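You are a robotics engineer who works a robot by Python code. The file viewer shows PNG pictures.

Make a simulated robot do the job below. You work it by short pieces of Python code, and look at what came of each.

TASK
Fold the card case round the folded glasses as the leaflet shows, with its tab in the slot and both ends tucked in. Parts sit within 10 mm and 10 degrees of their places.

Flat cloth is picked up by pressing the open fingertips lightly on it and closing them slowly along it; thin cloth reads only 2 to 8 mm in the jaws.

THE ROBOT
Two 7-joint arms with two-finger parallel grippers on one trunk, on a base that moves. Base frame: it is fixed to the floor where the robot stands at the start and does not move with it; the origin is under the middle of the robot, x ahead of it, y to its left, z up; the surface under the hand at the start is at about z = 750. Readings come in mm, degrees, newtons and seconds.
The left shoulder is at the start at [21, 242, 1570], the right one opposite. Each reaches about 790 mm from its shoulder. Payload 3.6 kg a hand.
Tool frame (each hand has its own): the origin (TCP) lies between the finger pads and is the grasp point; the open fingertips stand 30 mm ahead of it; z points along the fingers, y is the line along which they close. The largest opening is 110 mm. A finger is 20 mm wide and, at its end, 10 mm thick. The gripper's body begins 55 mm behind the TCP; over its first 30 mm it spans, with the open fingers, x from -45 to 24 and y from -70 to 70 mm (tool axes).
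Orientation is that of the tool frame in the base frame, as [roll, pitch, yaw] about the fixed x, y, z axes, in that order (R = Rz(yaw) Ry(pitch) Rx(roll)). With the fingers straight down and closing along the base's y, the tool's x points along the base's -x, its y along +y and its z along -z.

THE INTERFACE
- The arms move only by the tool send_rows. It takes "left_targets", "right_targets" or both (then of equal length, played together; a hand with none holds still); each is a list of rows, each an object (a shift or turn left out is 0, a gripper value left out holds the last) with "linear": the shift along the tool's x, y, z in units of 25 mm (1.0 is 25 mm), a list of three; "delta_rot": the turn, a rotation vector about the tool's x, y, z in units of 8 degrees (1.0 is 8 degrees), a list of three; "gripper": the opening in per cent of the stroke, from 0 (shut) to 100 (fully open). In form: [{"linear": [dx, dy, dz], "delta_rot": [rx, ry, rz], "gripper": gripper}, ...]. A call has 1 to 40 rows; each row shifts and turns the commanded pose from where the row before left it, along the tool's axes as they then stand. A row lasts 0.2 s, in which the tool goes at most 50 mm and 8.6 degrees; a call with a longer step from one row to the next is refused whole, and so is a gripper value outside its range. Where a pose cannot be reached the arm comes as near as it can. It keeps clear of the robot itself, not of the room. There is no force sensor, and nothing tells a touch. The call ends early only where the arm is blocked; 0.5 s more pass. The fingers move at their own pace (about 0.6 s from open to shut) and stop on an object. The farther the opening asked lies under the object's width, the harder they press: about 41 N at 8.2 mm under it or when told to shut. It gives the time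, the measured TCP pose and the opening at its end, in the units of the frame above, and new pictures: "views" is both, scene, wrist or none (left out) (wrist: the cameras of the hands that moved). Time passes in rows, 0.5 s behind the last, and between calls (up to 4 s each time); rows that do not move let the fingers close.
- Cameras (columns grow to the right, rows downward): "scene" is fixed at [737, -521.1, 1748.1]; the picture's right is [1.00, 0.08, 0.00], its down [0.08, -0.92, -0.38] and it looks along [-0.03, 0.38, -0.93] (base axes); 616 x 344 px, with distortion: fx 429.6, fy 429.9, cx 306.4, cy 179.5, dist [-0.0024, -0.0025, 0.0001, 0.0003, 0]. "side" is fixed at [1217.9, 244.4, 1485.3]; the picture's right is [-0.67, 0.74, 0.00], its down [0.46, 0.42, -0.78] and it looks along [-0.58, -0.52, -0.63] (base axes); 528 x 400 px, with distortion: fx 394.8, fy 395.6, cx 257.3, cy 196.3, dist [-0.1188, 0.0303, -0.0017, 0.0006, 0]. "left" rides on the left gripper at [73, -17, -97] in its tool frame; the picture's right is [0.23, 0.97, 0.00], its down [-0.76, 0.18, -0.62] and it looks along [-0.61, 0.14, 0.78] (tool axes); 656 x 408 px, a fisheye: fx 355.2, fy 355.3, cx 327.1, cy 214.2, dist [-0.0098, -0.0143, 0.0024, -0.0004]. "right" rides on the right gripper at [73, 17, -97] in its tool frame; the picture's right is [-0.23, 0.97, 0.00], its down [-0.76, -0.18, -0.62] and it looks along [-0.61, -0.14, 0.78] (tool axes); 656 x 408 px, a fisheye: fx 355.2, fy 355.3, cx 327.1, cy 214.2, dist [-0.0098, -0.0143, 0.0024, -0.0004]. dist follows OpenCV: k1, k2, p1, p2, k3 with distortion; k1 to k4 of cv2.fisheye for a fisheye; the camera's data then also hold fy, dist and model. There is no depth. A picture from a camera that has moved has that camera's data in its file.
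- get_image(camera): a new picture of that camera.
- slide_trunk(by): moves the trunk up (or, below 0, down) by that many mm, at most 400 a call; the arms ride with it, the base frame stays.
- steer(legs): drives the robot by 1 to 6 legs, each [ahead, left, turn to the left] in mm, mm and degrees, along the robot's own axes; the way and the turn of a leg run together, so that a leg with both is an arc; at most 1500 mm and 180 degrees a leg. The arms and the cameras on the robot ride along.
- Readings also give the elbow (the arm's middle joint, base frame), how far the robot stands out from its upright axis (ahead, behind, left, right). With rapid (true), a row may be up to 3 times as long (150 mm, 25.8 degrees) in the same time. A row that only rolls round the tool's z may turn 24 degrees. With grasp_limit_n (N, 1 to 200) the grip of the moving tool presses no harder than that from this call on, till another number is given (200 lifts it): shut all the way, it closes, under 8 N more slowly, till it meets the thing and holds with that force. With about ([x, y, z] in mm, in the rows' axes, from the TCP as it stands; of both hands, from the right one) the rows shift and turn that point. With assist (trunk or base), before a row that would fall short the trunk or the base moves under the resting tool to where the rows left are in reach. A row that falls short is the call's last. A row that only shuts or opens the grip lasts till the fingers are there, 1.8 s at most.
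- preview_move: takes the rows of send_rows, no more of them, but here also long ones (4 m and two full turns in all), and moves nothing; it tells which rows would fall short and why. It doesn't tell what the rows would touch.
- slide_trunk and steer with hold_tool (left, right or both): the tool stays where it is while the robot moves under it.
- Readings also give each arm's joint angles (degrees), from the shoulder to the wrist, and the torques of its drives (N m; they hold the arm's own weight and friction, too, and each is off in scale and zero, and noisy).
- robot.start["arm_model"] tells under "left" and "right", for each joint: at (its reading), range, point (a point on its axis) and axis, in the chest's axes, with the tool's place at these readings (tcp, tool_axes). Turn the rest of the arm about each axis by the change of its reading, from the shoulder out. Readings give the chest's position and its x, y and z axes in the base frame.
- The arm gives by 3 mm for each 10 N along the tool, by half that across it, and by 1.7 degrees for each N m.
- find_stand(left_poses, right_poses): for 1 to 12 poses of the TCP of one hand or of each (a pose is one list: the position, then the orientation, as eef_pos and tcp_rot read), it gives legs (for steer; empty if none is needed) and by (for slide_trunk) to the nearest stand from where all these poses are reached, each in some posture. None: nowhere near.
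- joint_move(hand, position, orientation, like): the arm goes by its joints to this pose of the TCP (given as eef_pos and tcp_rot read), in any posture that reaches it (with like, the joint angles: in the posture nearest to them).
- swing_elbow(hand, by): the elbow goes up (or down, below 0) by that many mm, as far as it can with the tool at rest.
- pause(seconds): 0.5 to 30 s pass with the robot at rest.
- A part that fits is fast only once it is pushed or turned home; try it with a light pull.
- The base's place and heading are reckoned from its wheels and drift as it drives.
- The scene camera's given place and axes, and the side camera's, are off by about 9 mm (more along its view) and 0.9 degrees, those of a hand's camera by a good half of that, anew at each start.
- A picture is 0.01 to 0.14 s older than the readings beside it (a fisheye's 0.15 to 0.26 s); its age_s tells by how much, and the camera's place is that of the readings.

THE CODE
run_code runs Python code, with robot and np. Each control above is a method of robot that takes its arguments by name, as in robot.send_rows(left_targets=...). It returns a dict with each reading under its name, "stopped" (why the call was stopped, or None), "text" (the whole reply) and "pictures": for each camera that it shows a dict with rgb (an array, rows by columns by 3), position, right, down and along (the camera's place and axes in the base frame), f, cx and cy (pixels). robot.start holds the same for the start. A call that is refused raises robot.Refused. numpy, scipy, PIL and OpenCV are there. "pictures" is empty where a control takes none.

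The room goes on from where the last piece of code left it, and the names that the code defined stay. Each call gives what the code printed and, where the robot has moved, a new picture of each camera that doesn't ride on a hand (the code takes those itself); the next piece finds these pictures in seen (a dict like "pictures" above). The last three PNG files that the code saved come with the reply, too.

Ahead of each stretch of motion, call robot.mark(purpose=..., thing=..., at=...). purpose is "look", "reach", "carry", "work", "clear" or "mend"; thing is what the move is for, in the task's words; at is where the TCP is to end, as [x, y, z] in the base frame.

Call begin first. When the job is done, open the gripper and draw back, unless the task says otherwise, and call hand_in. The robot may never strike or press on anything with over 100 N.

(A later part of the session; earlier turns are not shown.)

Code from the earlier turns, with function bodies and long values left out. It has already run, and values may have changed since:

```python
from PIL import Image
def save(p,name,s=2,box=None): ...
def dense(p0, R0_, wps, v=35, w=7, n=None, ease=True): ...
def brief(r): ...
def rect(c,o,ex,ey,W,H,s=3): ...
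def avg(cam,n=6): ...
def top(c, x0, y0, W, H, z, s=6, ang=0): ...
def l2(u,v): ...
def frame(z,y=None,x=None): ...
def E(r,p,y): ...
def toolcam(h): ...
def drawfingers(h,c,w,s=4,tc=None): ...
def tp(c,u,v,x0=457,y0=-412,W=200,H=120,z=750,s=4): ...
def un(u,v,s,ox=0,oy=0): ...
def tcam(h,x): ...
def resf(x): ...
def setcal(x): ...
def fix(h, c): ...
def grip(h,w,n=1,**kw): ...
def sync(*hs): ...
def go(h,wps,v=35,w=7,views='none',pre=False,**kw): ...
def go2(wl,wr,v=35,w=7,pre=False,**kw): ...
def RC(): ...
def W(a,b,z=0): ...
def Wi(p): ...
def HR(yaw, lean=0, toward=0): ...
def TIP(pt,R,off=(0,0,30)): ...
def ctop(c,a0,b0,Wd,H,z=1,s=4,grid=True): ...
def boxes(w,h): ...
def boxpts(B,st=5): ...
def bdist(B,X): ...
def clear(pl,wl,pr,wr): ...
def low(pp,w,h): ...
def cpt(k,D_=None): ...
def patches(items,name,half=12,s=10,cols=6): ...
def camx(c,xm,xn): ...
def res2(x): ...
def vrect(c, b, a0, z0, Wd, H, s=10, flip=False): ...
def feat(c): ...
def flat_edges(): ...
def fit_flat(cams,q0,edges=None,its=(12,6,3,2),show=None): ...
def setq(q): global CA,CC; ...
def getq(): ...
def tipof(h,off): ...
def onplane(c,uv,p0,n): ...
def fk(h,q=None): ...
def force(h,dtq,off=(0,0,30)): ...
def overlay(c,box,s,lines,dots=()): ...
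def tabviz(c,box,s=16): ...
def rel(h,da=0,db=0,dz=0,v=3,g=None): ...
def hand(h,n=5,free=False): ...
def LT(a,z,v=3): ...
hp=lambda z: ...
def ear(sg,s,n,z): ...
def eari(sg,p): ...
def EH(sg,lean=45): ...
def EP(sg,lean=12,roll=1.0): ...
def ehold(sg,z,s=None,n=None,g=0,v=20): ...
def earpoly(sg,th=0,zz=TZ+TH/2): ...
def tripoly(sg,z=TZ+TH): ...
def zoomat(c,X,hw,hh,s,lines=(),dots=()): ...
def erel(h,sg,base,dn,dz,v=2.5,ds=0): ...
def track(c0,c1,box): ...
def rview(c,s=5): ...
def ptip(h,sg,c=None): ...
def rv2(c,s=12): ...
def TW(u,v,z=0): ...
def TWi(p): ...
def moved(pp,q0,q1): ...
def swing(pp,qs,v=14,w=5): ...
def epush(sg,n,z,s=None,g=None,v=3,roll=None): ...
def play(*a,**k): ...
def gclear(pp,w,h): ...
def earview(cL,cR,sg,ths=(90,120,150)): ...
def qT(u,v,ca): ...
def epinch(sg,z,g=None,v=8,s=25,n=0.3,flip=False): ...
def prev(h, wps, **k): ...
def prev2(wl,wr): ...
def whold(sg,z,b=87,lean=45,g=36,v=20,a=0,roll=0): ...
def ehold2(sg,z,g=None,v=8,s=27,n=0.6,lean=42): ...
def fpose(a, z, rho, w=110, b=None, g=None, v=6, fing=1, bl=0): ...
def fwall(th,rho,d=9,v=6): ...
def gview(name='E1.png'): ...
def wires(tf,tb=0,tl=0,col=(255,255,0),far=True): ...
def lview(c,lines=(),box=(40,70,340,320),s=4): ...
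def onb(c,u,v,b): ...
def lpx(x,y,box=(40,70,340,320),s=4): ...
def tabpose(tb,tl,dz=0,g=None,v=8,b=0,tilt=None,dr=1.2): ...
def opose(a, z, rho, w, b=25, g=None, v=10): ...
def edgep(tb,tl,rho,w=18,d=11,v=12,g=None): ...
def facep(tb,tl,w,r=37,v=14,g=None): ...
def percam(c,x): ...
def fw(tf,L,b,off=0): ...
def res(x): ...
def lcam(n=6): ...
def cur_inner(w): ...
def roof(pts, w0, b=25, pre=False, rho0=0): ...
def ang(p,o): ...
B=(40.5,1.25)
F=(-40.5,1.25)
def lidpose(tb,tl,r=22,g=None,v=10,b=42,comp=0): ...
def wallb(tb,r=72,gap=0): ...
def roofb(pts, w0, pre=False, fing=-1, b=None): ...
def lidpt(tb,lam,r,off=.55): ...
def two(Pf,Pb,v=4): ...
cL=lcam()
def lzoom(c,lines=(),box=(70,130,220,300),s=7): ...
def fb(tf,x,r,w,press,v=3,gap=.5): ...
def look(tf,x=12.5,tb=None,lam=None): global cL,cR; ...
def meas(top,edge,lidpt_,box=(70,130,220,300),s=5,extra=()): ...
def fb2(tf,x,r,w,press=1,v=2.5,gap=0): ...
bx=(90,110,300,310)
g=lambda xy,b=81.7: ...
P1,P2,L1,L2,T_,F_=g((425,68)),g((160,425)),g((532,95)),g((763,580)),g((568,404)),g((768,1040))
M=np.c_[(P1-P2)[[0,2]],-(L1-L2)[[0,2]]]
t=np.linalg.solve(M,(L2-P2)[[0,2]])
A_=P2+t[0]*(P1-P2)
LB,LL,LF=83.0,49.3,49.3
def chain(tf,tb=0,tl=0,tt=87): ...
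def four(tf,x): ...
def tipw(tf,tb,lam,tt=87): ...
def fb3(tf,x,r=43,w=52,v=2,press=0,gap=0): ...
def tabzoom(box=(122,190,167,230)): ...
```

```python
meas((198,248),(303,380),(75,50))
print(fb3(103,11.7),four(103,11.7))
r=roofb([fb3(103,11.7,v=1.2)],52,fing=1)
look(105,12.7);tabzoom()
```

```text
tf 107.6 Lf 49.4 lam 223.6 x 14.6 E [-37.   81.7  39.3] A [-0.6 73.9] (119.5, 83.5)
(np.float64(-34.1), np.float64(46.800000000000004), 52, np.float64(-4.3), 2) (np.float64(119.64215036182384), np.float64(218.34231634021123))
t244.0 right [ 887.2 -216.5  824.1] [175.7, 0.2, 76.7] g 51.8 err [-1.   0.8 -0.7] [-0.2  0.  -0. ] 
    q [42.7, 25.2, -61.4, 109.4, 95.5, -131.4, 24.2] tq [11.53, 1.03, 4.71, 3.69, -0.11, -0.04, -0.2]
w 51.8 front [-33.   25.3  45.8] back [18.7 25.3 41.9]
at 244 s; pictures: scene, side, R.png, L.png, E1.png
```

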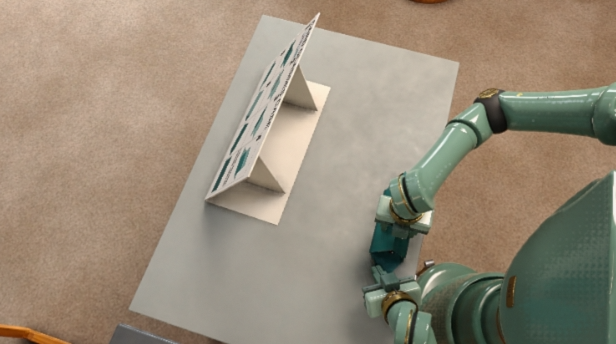

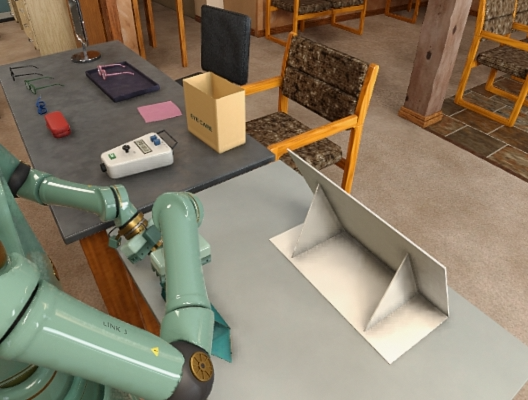

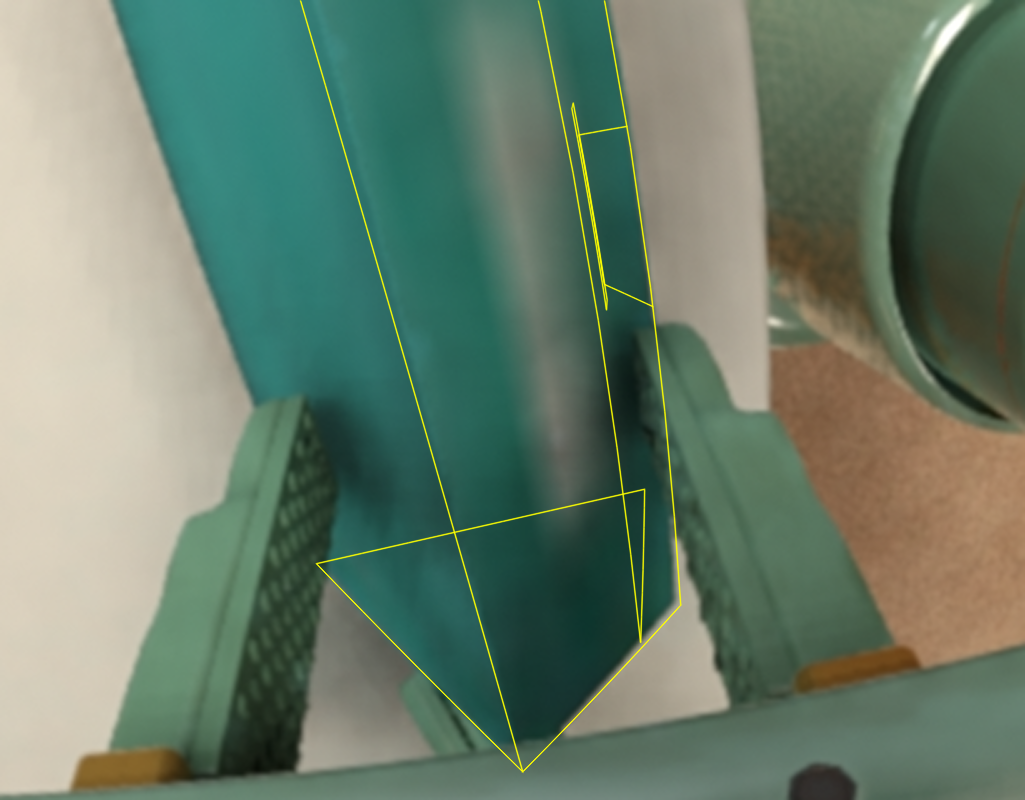

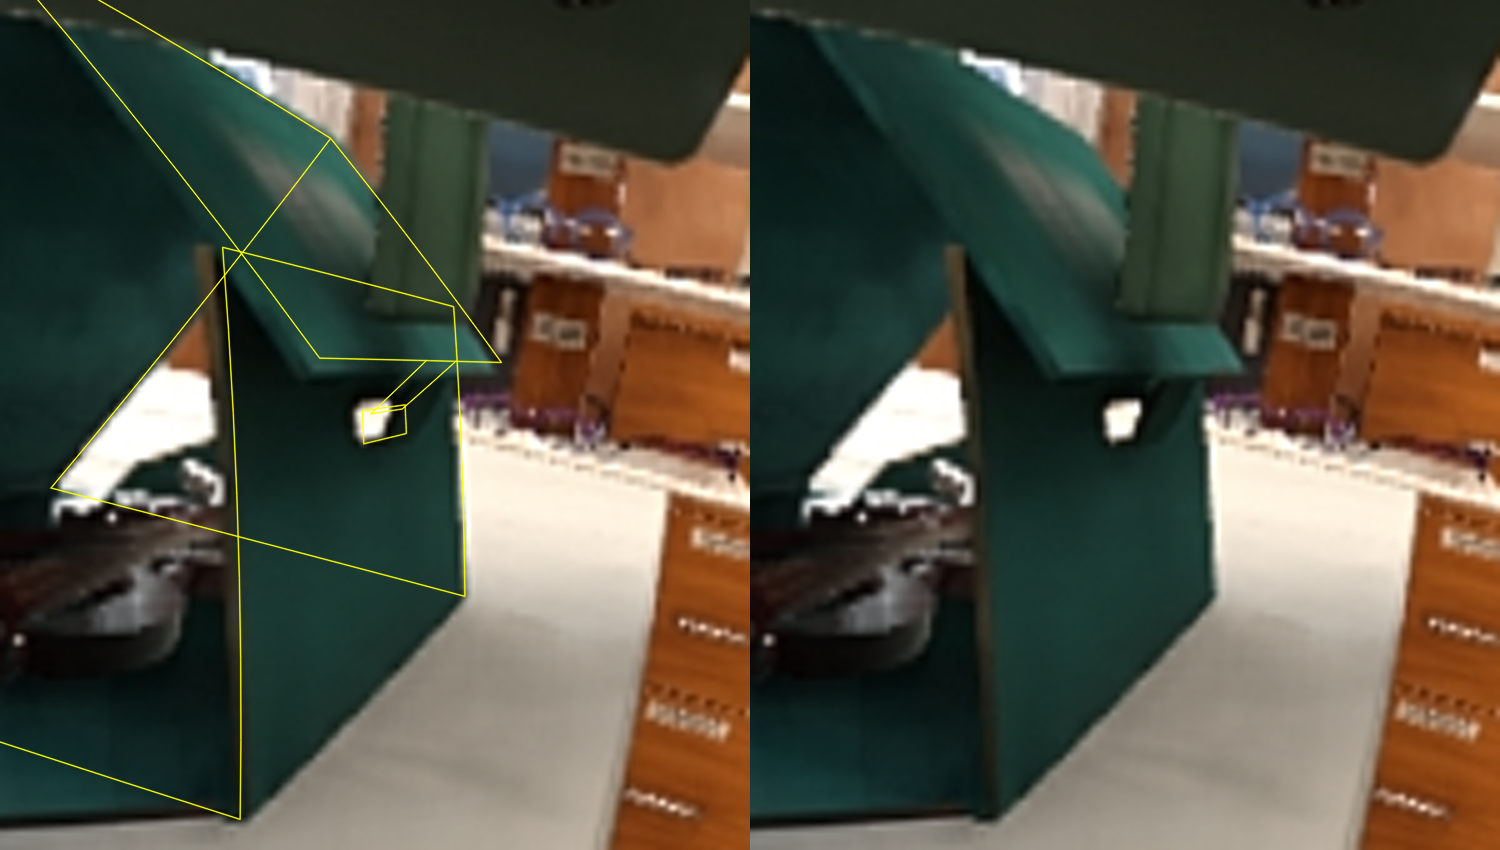

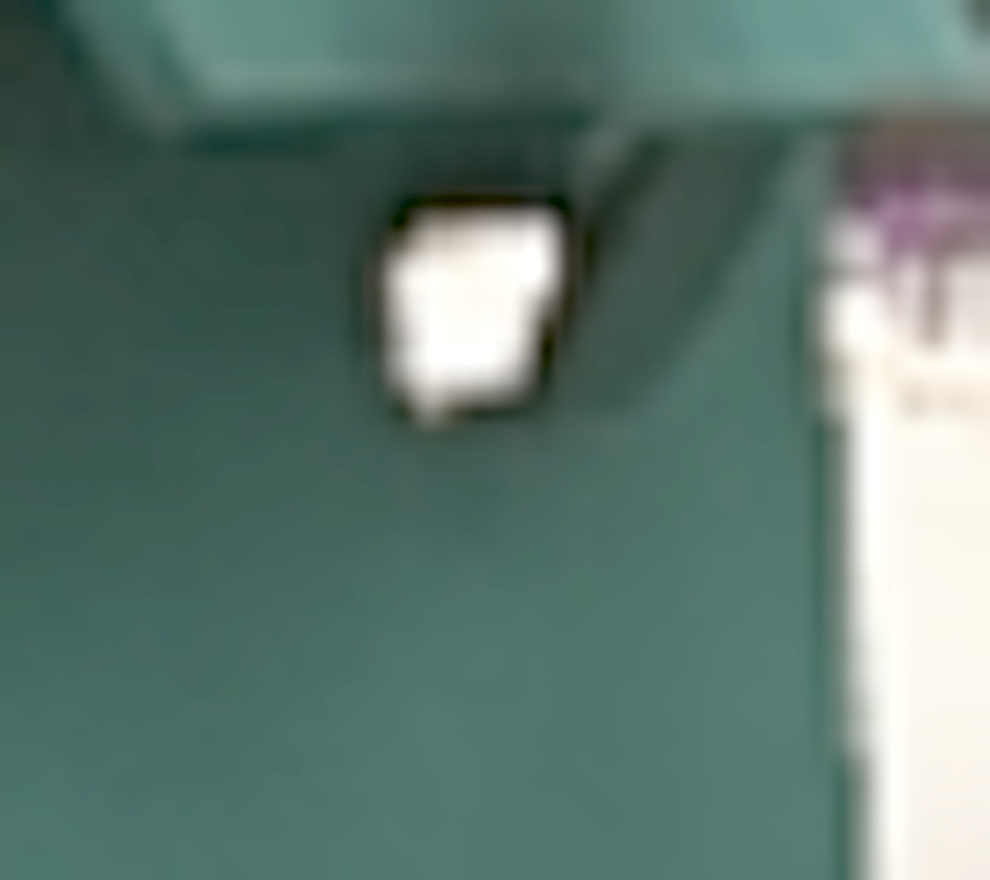

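```python
meas((205,246),(307,376),(80,50))
def wallco(p,tf): d=p[[0,2]]-np.array(F);t=np.radians(tf);return np.round([d@[-np.cos(t),np.sin(t)],d@[-np.sin(t),-np.cos(t)]],1)
bx=(122,190,167,230)
for nm,xy,bs in(('root near',(640,125),(15.5,)),('near edge mid',(570,270),(17,)),('tip near',(535,405),(13,)),('tip far',(640,400),(-13,)),('root far',(795,135),(-15.5,)),('slot near low',(410,420),(17.5,)),('slot near top',(385,225),(17.5,)),('slot far top',(565,208),(-17.5,))):
    for b in bs:
        p=onb(cL,*lpx(*xy,bx,22),b);print(nm,p,wallco(p,106.9))
sd=avg('side',12);save(sd,'E2.png',8,box=(170,290,250,375))
c=lcam(25);im=lzoom(c,box=(122,195,157,225),s=30).astype(float);im=np.clip((im-10)/90,0,1)**.8*255;Image.fromarray(im.astype(np.uint8)).save('E1.png')
```

```text
tf 106.8 Lf 49.5 lam 223.5 x 14.3 E [-37.3  81.7  39.7] A [-0.8 74.3] (119.5, 83.9)
root near [-36.6  15.5  38.9] [37.2  7.2]
near edge mid [-35.7  17.   34.8] [33.5  5.1]
tip near [-34.8  13.   30.7] [29.8  3.1]
tip far [-34.2 -13.   29.7] [29.   2.2]
root far [-37.1 -15.5  38.5] [36.6  7.6]
slot near low [-32.1  17.5  29.9] [29.8  0.3]
slot near top [-30.3  17.5  34.8] [35.1  0. ]
slot far top [-29.9 -17.5  34.6] [35.  -0.5]
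at 244 s; pictures: E2.png, E1.png
```

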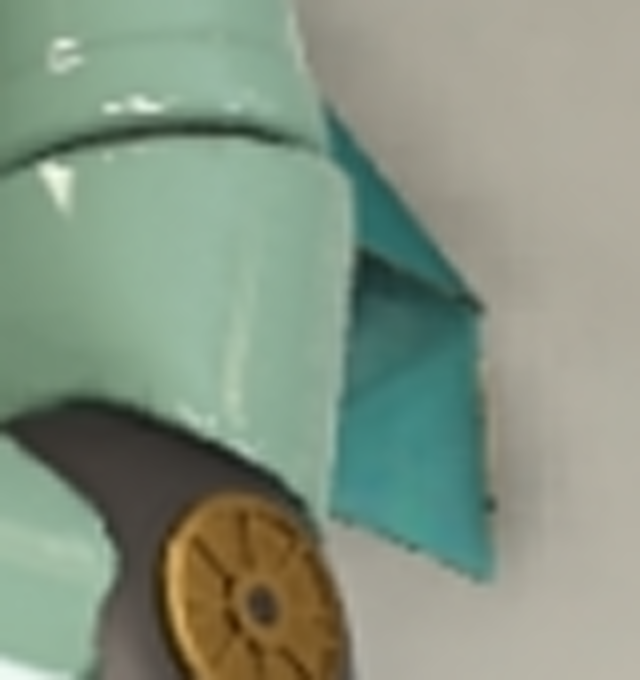

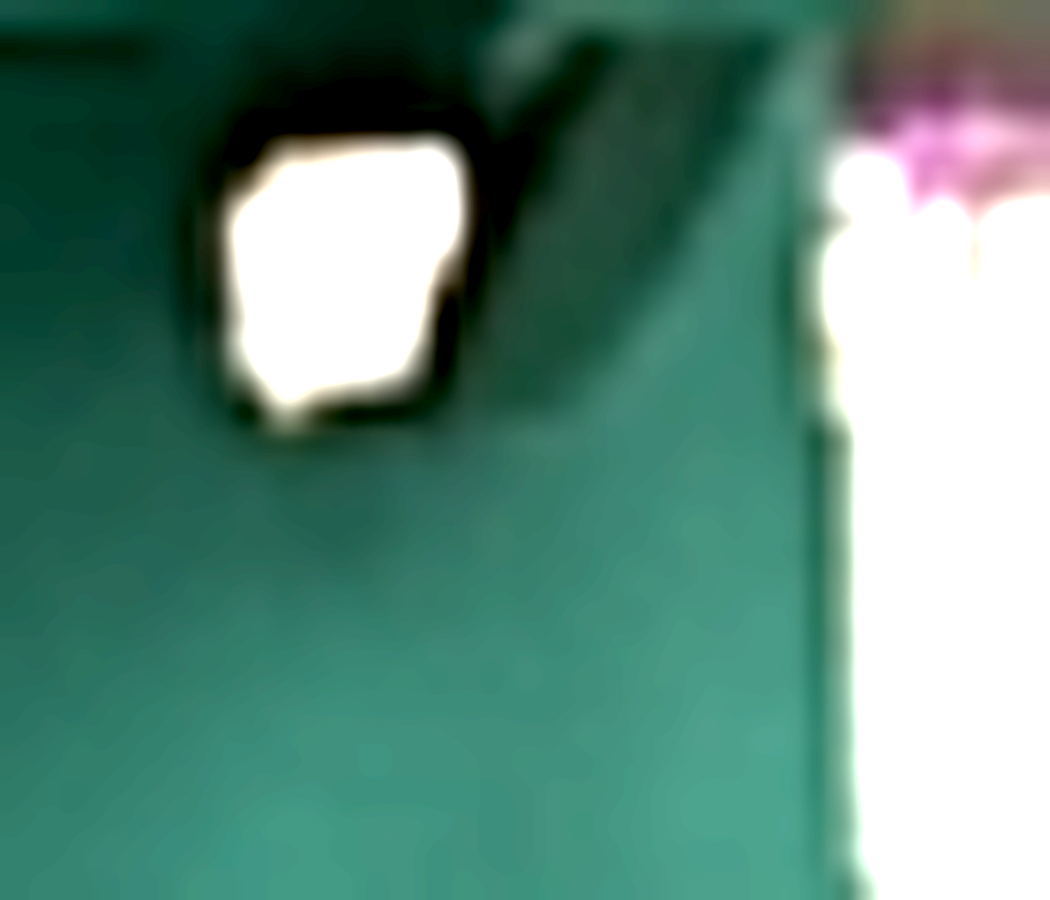

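```python
for tf,x in((106.8,14.3),(106.5,10),(108,10),(110,10),(112,11),(114,13),(116,16),(118,18),(120,18)):
    tb,lam=four(tf,x);print(tf,x,round(tb,1),round(lam,1),'tip',tipw(tf,tb,lam,60),np.round(fb(tf,x,43,52,-1,gap=.4),1))
r=roofb([(-34.1+2.9,46.8+1.0,52,-7.0,1.2)],52,fing=1)
look(106.5,10);tabzoom((122,190,167,230))
```

```text
106.8 14.3 120.2 222.8 tip [28.9  3.3] [-33.9  44.9  52.   -4.    3. ]
106.5 10 117.2 221.0 tip [32.7  1.7] [-31.   48.   52.   -7.2   3. ]
108 10 116.8 222.4 tip [32.6  0.9] [-29.7  47.5  52.   -8.3   3. ]
110 10 116.2 224.2 tip [32.6 -0.3] [-28.1  46.8  52.   -9.9   3. ]
112 11 116.5 226.8 tip [31.8 -1.2] [-27.1  45.3  52.  -10.6   3. ]
114 13 117.6 230.2 tip [30.  -2.3] [-26.7  42.8  52.  -10.5   3. ]
116 16 119.7 234.9 tip [27.5 -4.1] [-26.6  39.1  52.   -9.9   3. ]
118 18 121.1 239.7 tip [26.1 -6.6] [-25.5  36.   52.  -10.3   3. ]
120 18 121.2 242.9 tip [26.8 -8.6] [-23.5  34.7  52.  -12.1   3. ]
t245.3 right [ 883.9 -214.3  824.2] [173.1, -0.1, 76.6] g 51.8 err [-0.2  2.  -0.2] [ 0.1  0.1 -0.1] 
    q [44.2, 24.6, -61.5, 106.7, 99.0, -132.0, 23.9] tq [12.01, 1.18, 4.88, 3.65, -0.14, -0.15, -0.16]
w 51.8 front [-30.4  23.2  47.8] back [21.  23.1 41.6]
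at 245 s; pictures: scene, side, R.png, L.png, E1.png
```

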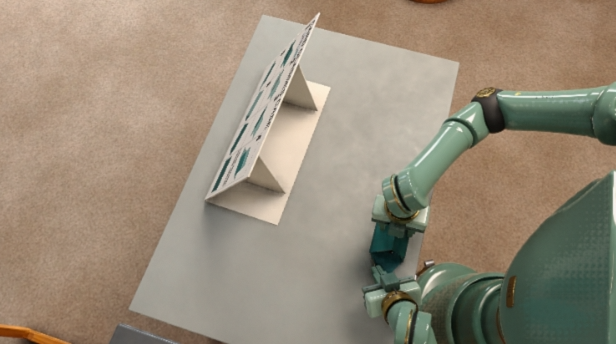

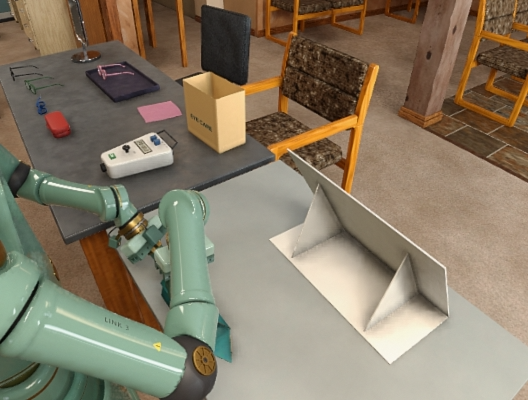

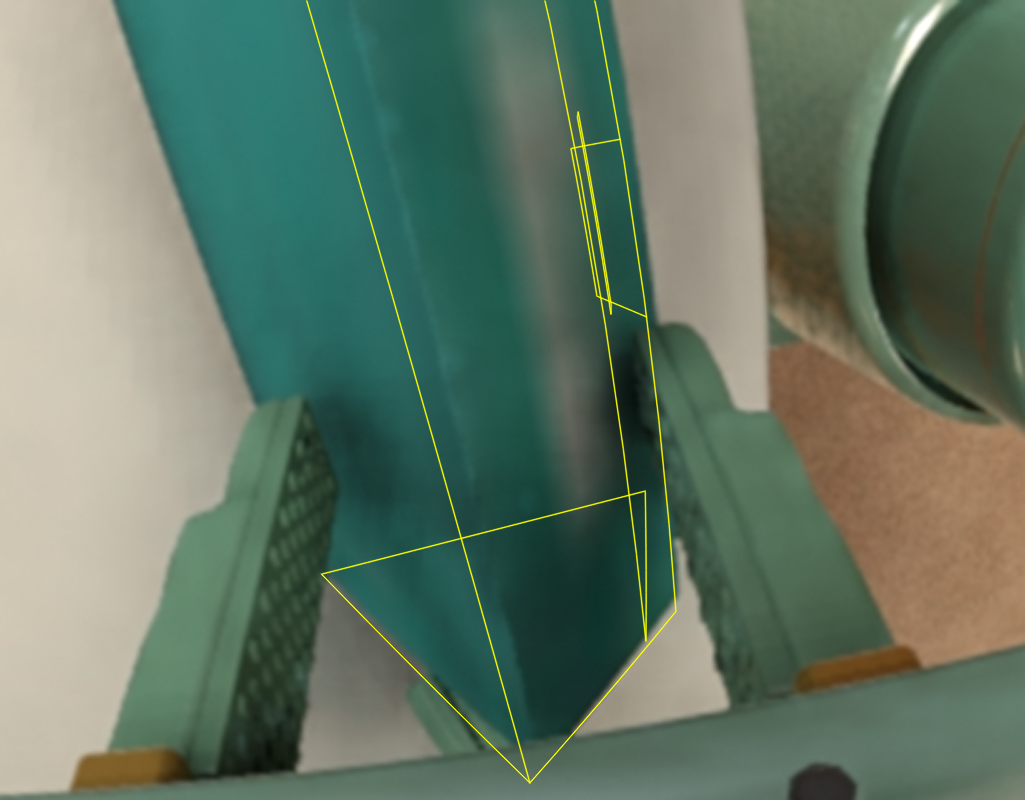

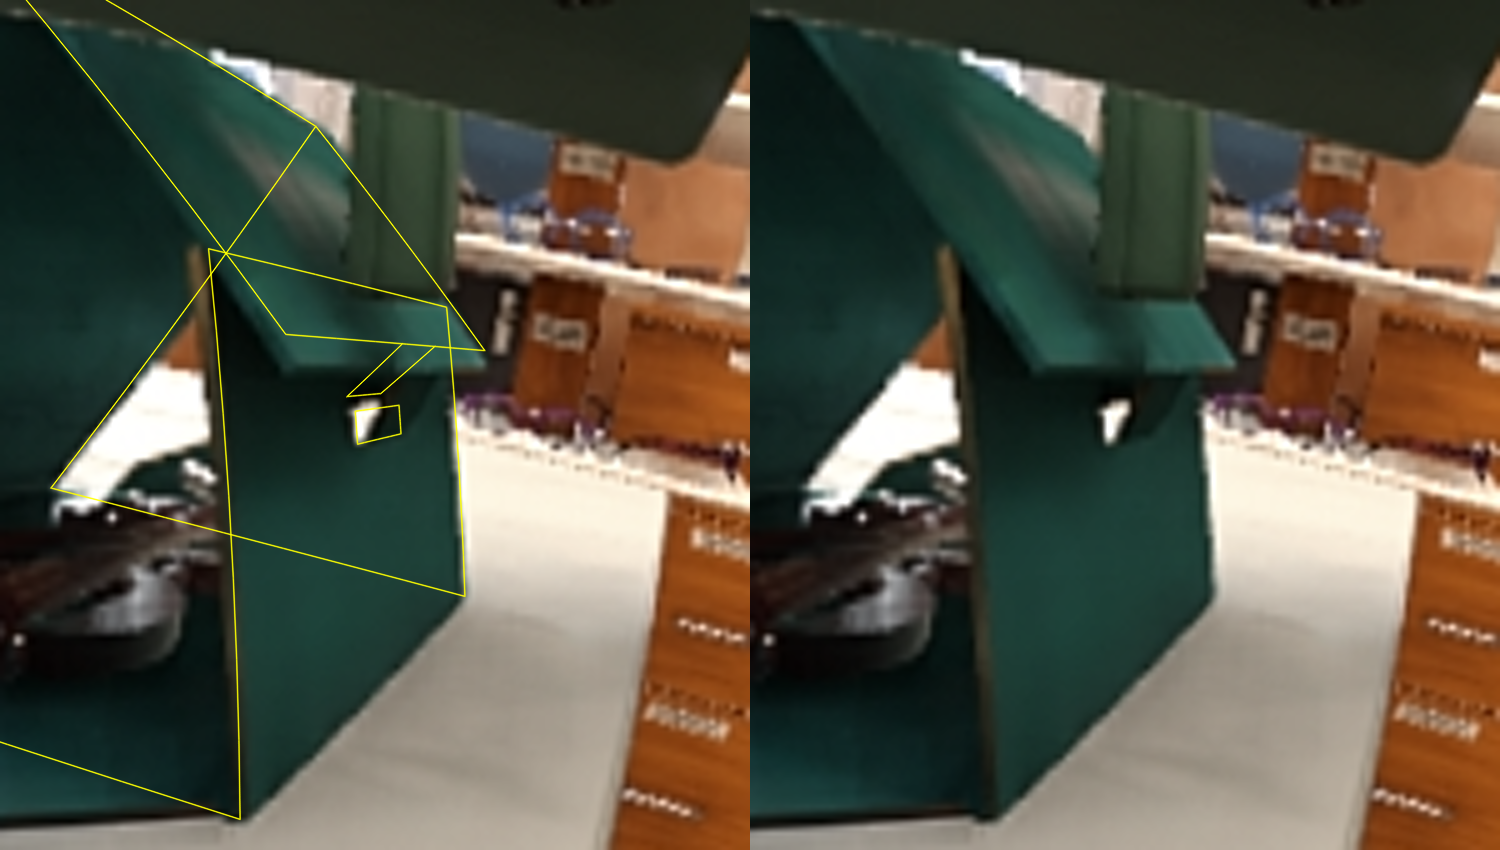

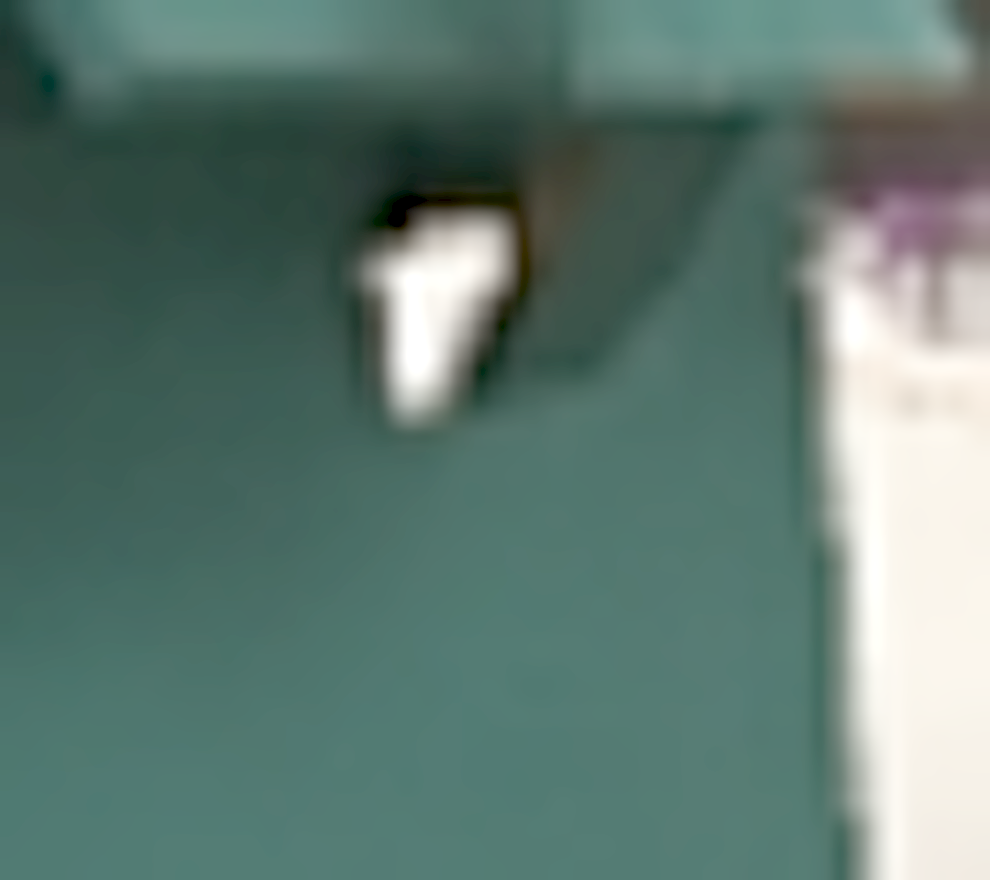

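```python
def fb4(tf,x,r,w=52,v=1.5,lift=0,gap=.5): p=fb(tf,x,r,w,-1-lift,v,gap);return (p[0]-.9,p[1],*p[2:])
print(fb4(107,10,38),fb4(107,10,34))
r=roofb([fb4(107,10,37.5,v=1.3),fb4(107,10,34,v=1.3)],52,fing=1)
look(107,10);tabzoom((122,190,167,230))
```

```text
(np.float64(-27.7), np.float64(51.2), 52, np.float64(-16.0), 1.5) (np.float64(-24.7), np.float64(53.8), 52, np.float64(-21.9), 1.5)
t247.1 right [ 871.6 -213.   822.1] [158.3, 0.2, 76.5] g 52.0 err [-0.5  0.5  0.2] [-0.1  0.2 -0.2] 
    q [50.8, 21.4, -63.4, 91.5, 116.4, -134.6, 20.9] tq [12.83, 0.13, 4.58, 2.54, 0.14, 0.02, -0.21]
w 52.0 front [-24.   24.9  54.3] back [24.3 24.8 35.1]
at 247 s; pictures: scene, side, R.png, L.png, E1.png
```

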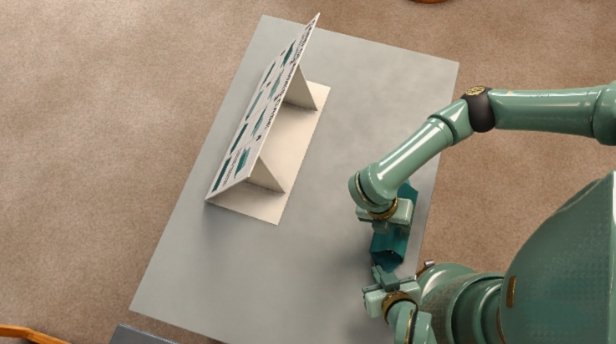

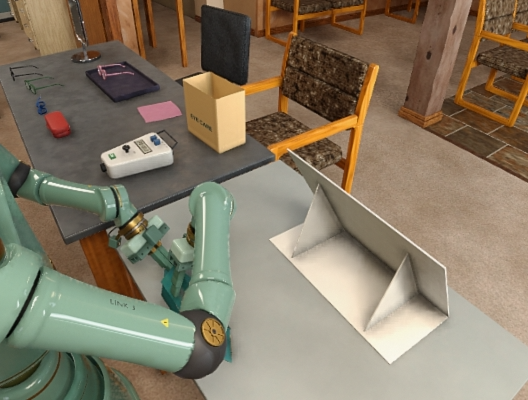

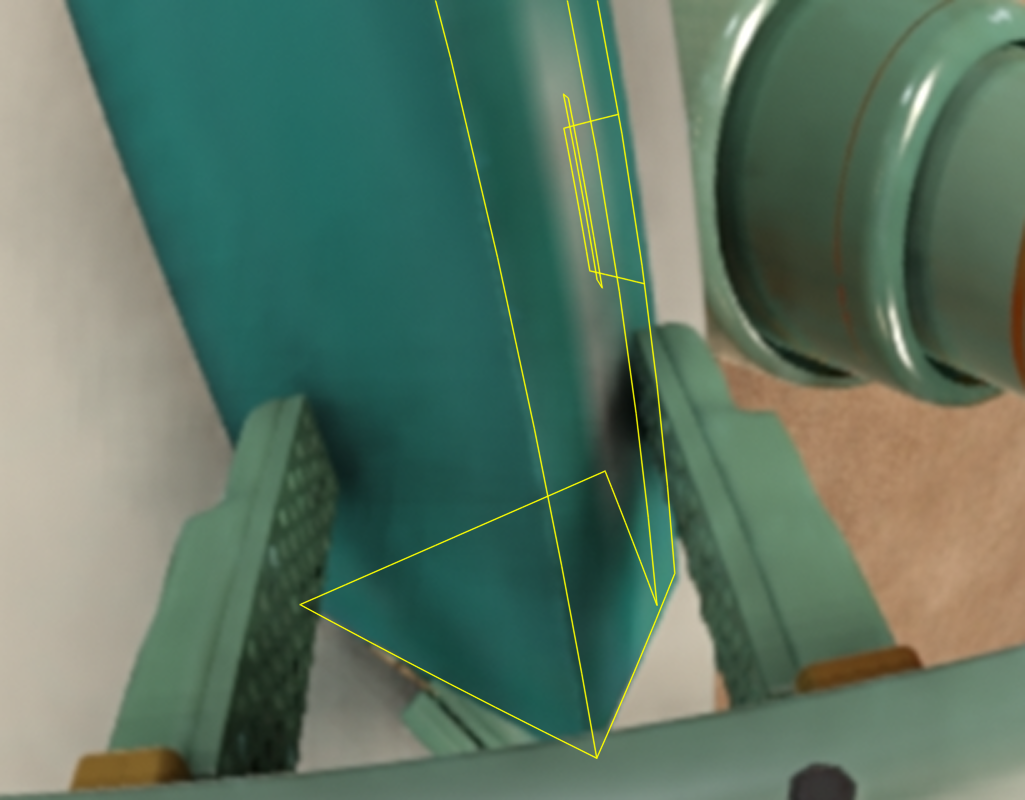

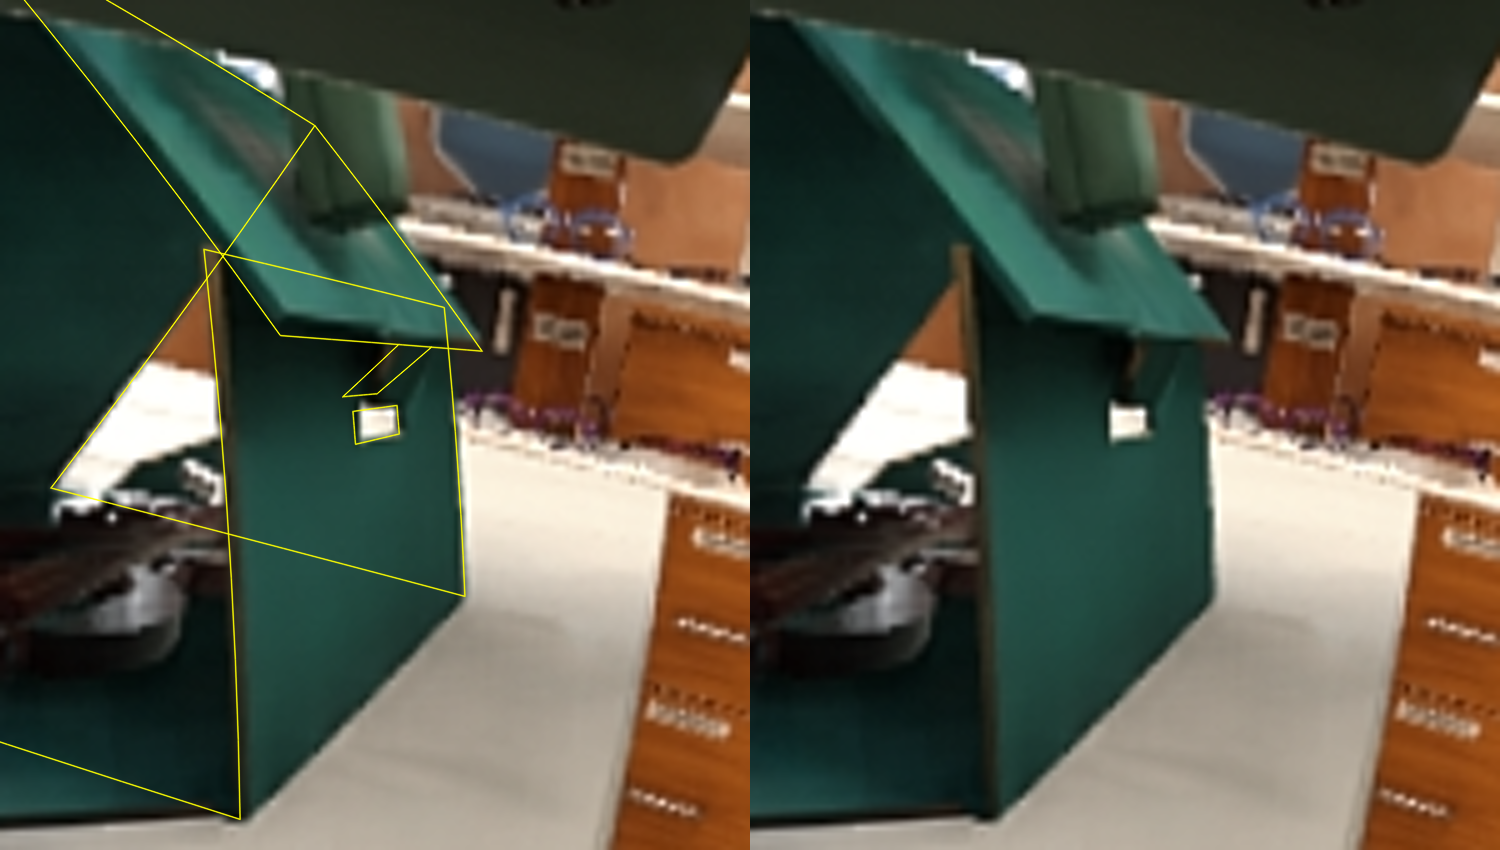

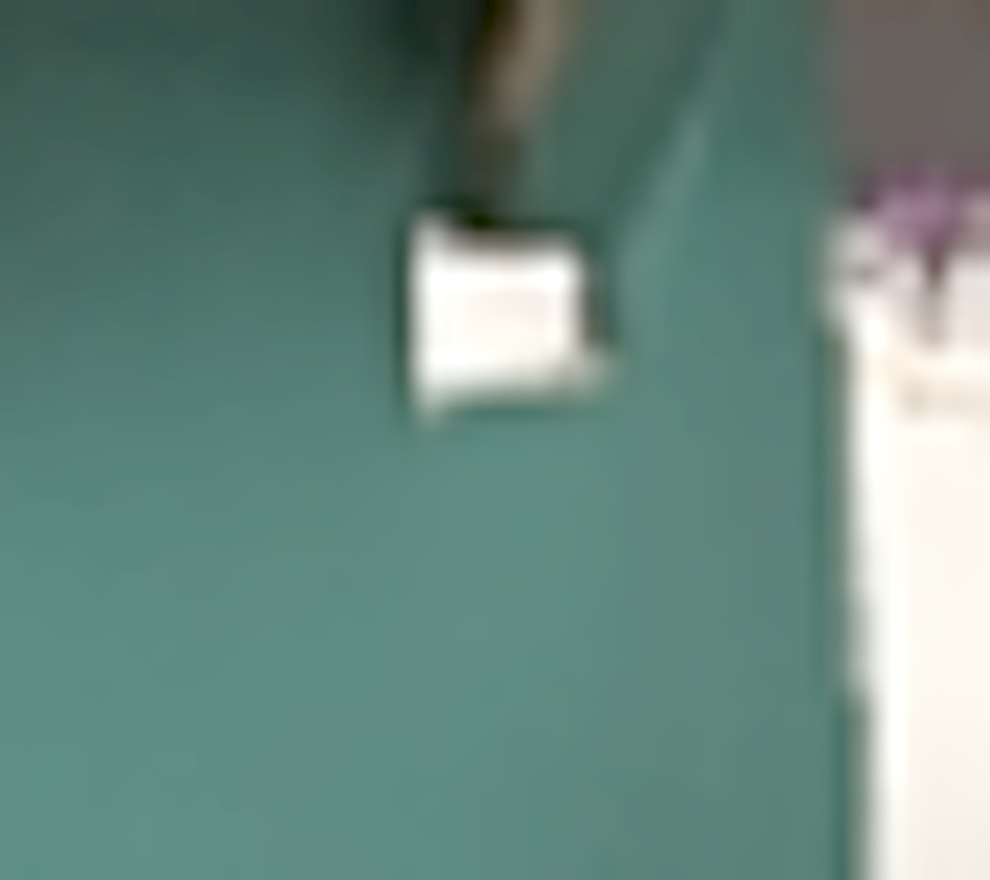

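```python
meas((212,246),(279,317),(70,50))
bx=(122,180,167,220)
c=lcam(20);im=lzoom(c,box=bx,s=22).astype(float);im=np.clip((im-5)/130,0,1)**.7*255;Image.fromarray(im.astype(np.uint8)).save('E1.png')
im=lview(c,box=(90,110,300,310),s=6).astype(float);Image.fromarray((255*(im/255)**.55).astype(np.uint8)).save('E2.png')
bx=(122,190,167,230)
for nm,xy,b in(('tip near',(490,225),13),('tip far',(610,245),-13),('slot near low',(420,420),17.5),('slot near top',(420,215),17.5)):
    p=onb(cL,*lpx(*xy,bx,22),b);print(nm,p,wallco(p,106))
```

```text
tf 106.1 Lf 49.5 lam 220.5 x 8.5 E [-33.9  81.7  44. ] A [ 4.4 76.7] (115.6, 83.6)
tip near [-32.5  13.   35.2] [34.9  1.7]
tip far [-32.2 -13.   34.1] [33.8  1.1]
slot near low [-32.4  17.5  29.9] [29.8  0.1]
slot near top [-31.2  17.5  35.3] [35.3  0.5]
at 247 s; pictures: E1.png, E2.png
```

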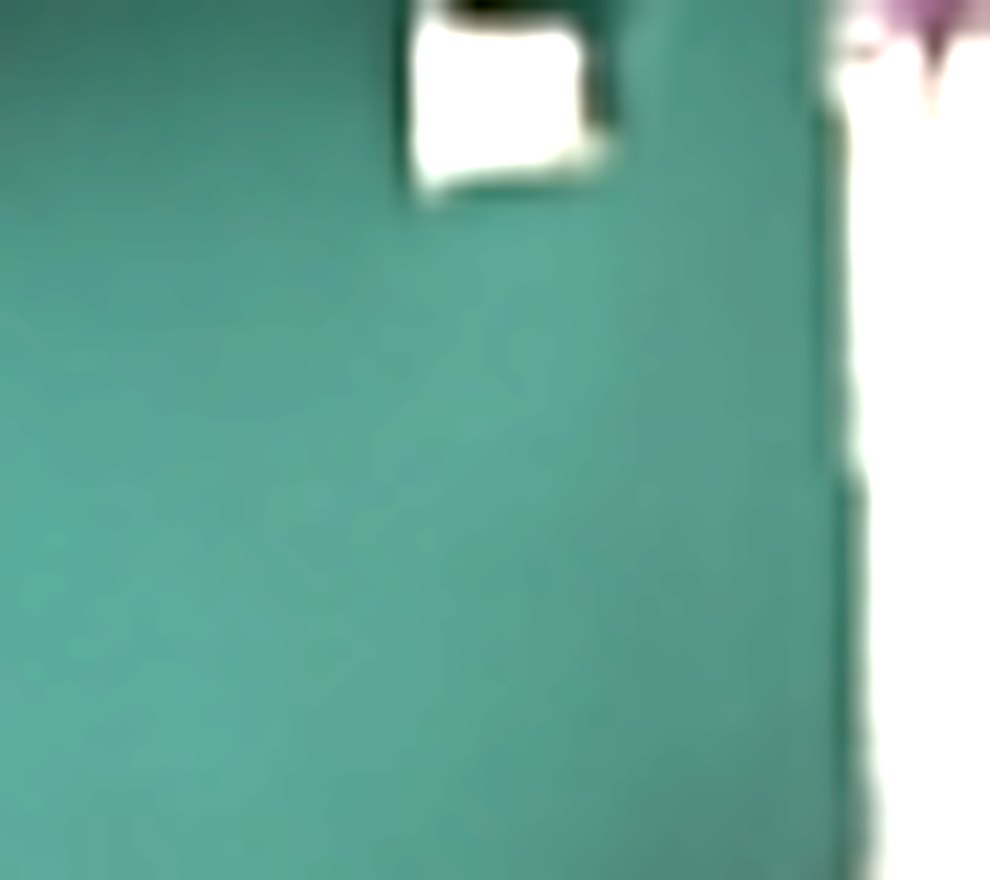

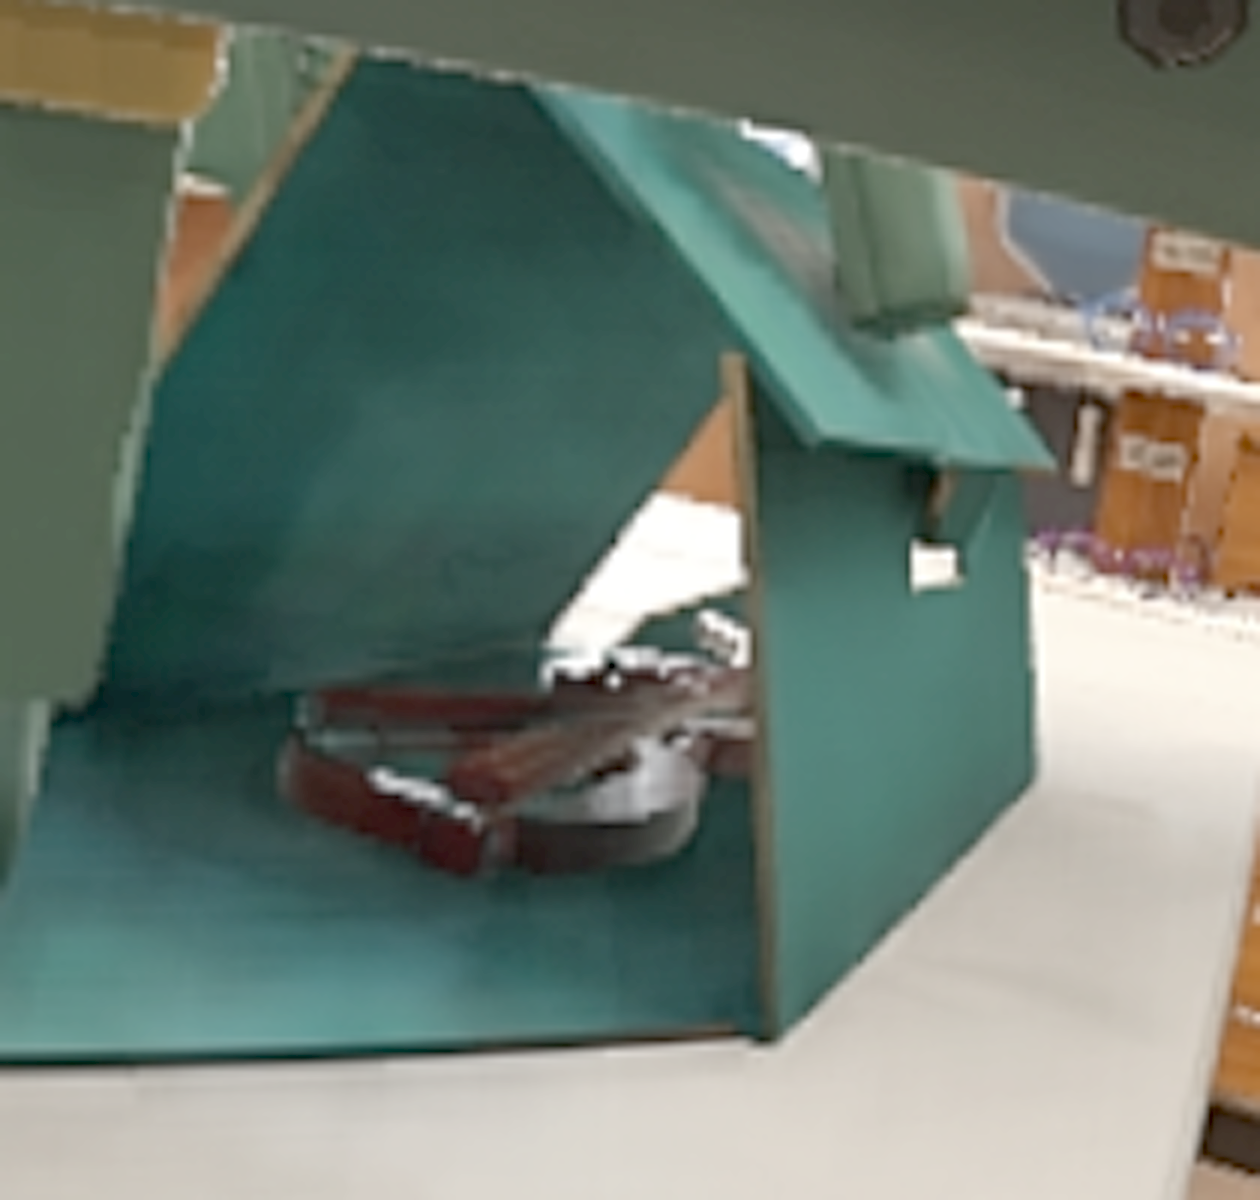

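```python
for tf,x in((106.1,8.5),(108.5,9.5),(110,10),(111,11),(112,12),(113,14),(115,16),(117,17.5),(119,18),(121,18)):
    tb,lam=four(tf,x);c=chain(tf,tb,lam-tb);E_=c['E'];print(tf,x,round(tb,1),round(lam,1),'root',wallco(np.array([E_[0],0,E_[1]]),tf),'tip58',tipw(tf,tb,lam,58),'tip87',tipw(tf,tb,lam,87),np.round(fb4(tf,x,34.5,gap=-.3),1))
print(cur_inner(52))
```

```text
106.1 8.5 116.3 220.1 root [42.8  5.6] tip58 [33.8  1.5] tip87 [36.9 -2.3] [-24.6  54.6  52.  -23.    1.5]
108.5 9.5 116.3 222.6 root [41.5  5.5] tip58 [32.9  0.7] tip87 [36.3 -2.8] [-23.6  53.5  52.  -23.6   1.5]
110 10 116.2 224.2 root [40.7  5.3] tip58 [32.4  0. ] tip87 [36.  -3.3] [-22.9  52.7  52.  -24.    1.5]
111 11 116.7 225.7 root [39.6  5.3] tip58 [31.5 -0.3] tip87 [35.2 -3.5] [-22.9  51.8  52.  -23.8   1.5]
112 12 117.2 227.3 root [38.4  5.2] tip58 [30.6 -0.8] tip87 [34.5 -3.8] [-22.9  50.7  52.  -23.6   1.5]
113 14 118.5 229.6 root [36.2  5.1] tip58 [28.8 -1.2] tip87 [32.8 -4.1] [-23.6  48.9  52.  -22.6   1.5]
115 16 119.8 233.6 root [33.8  4.2] tip58 [27.1 -3. ] tip87 [31.4 -5.3] [-23.3  46.5  52.  -22.2   1.5]
117 17.5 120.8 237.7 root [32.   2.6] tip58 [26.  -5.2] tip87 [30.5 -7.1] [-22.6  44.2  52.  -22.3   1.5]
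119 18 121.2 241.3 root [31.3  0.9] tip58 [26.1 -7.4] tip87 [30.8 -8.9] [-21.3  42.8  52.  -22.4   1.5]
121 18 121.3 244.6 root [31.3 -0.8] tip58 [26.9 -9.5] tip87 [ 31.7 -10.5] [-19.7  41.7  52.  -22.1   1.5]
[-24.7  25.   53.8]
at 247 s; pictures: none, as the robot has not moved
```

```python
def fb5(tf,x,r,v=1.2,w=52,press=0): return fb4(tf,x,r,w,v,lift=-.5-press,gap=-.3)
robot.mark(purpose='work',thing='tab into the slot',at=fpose(-22,36,-12,w=52,b=25)[0].round().tolist())
pts=[fb5(110,10,34.5),fb5(112,12,34.5)];print(pts)
r=roofb(pts,52,fing=1)
look(112,12);tabzoom((122,190,167,230))
```

```text
[(np.float64(-22.5), np.float64(52.4), 52, np.float64(-24.0), 1.2), (np.float64(-22.5), np.float64(50.4), 52, np.float64(-23.6), 1.2)]
t248.3 right [ 868.7 -212.2  817.1] [156.3, -0.3, 76.6] g 52.1 err [-0.8  0.6 -0.4] [ 0.3 -0.2 -0.1] 
    q [51.5, 20.2, -64.0, 88.0, 117.9, -135.1, 19.9] tq [12.67, 0.39, 4.78, 2.3, -0.13, -0.19, -0.19]
w 52.1 front [-22.4  24.7  50.8] back [25.3 24.4 29.8]
at 249 s; pictures: scene, side, R.png, L.png, E1.png
```

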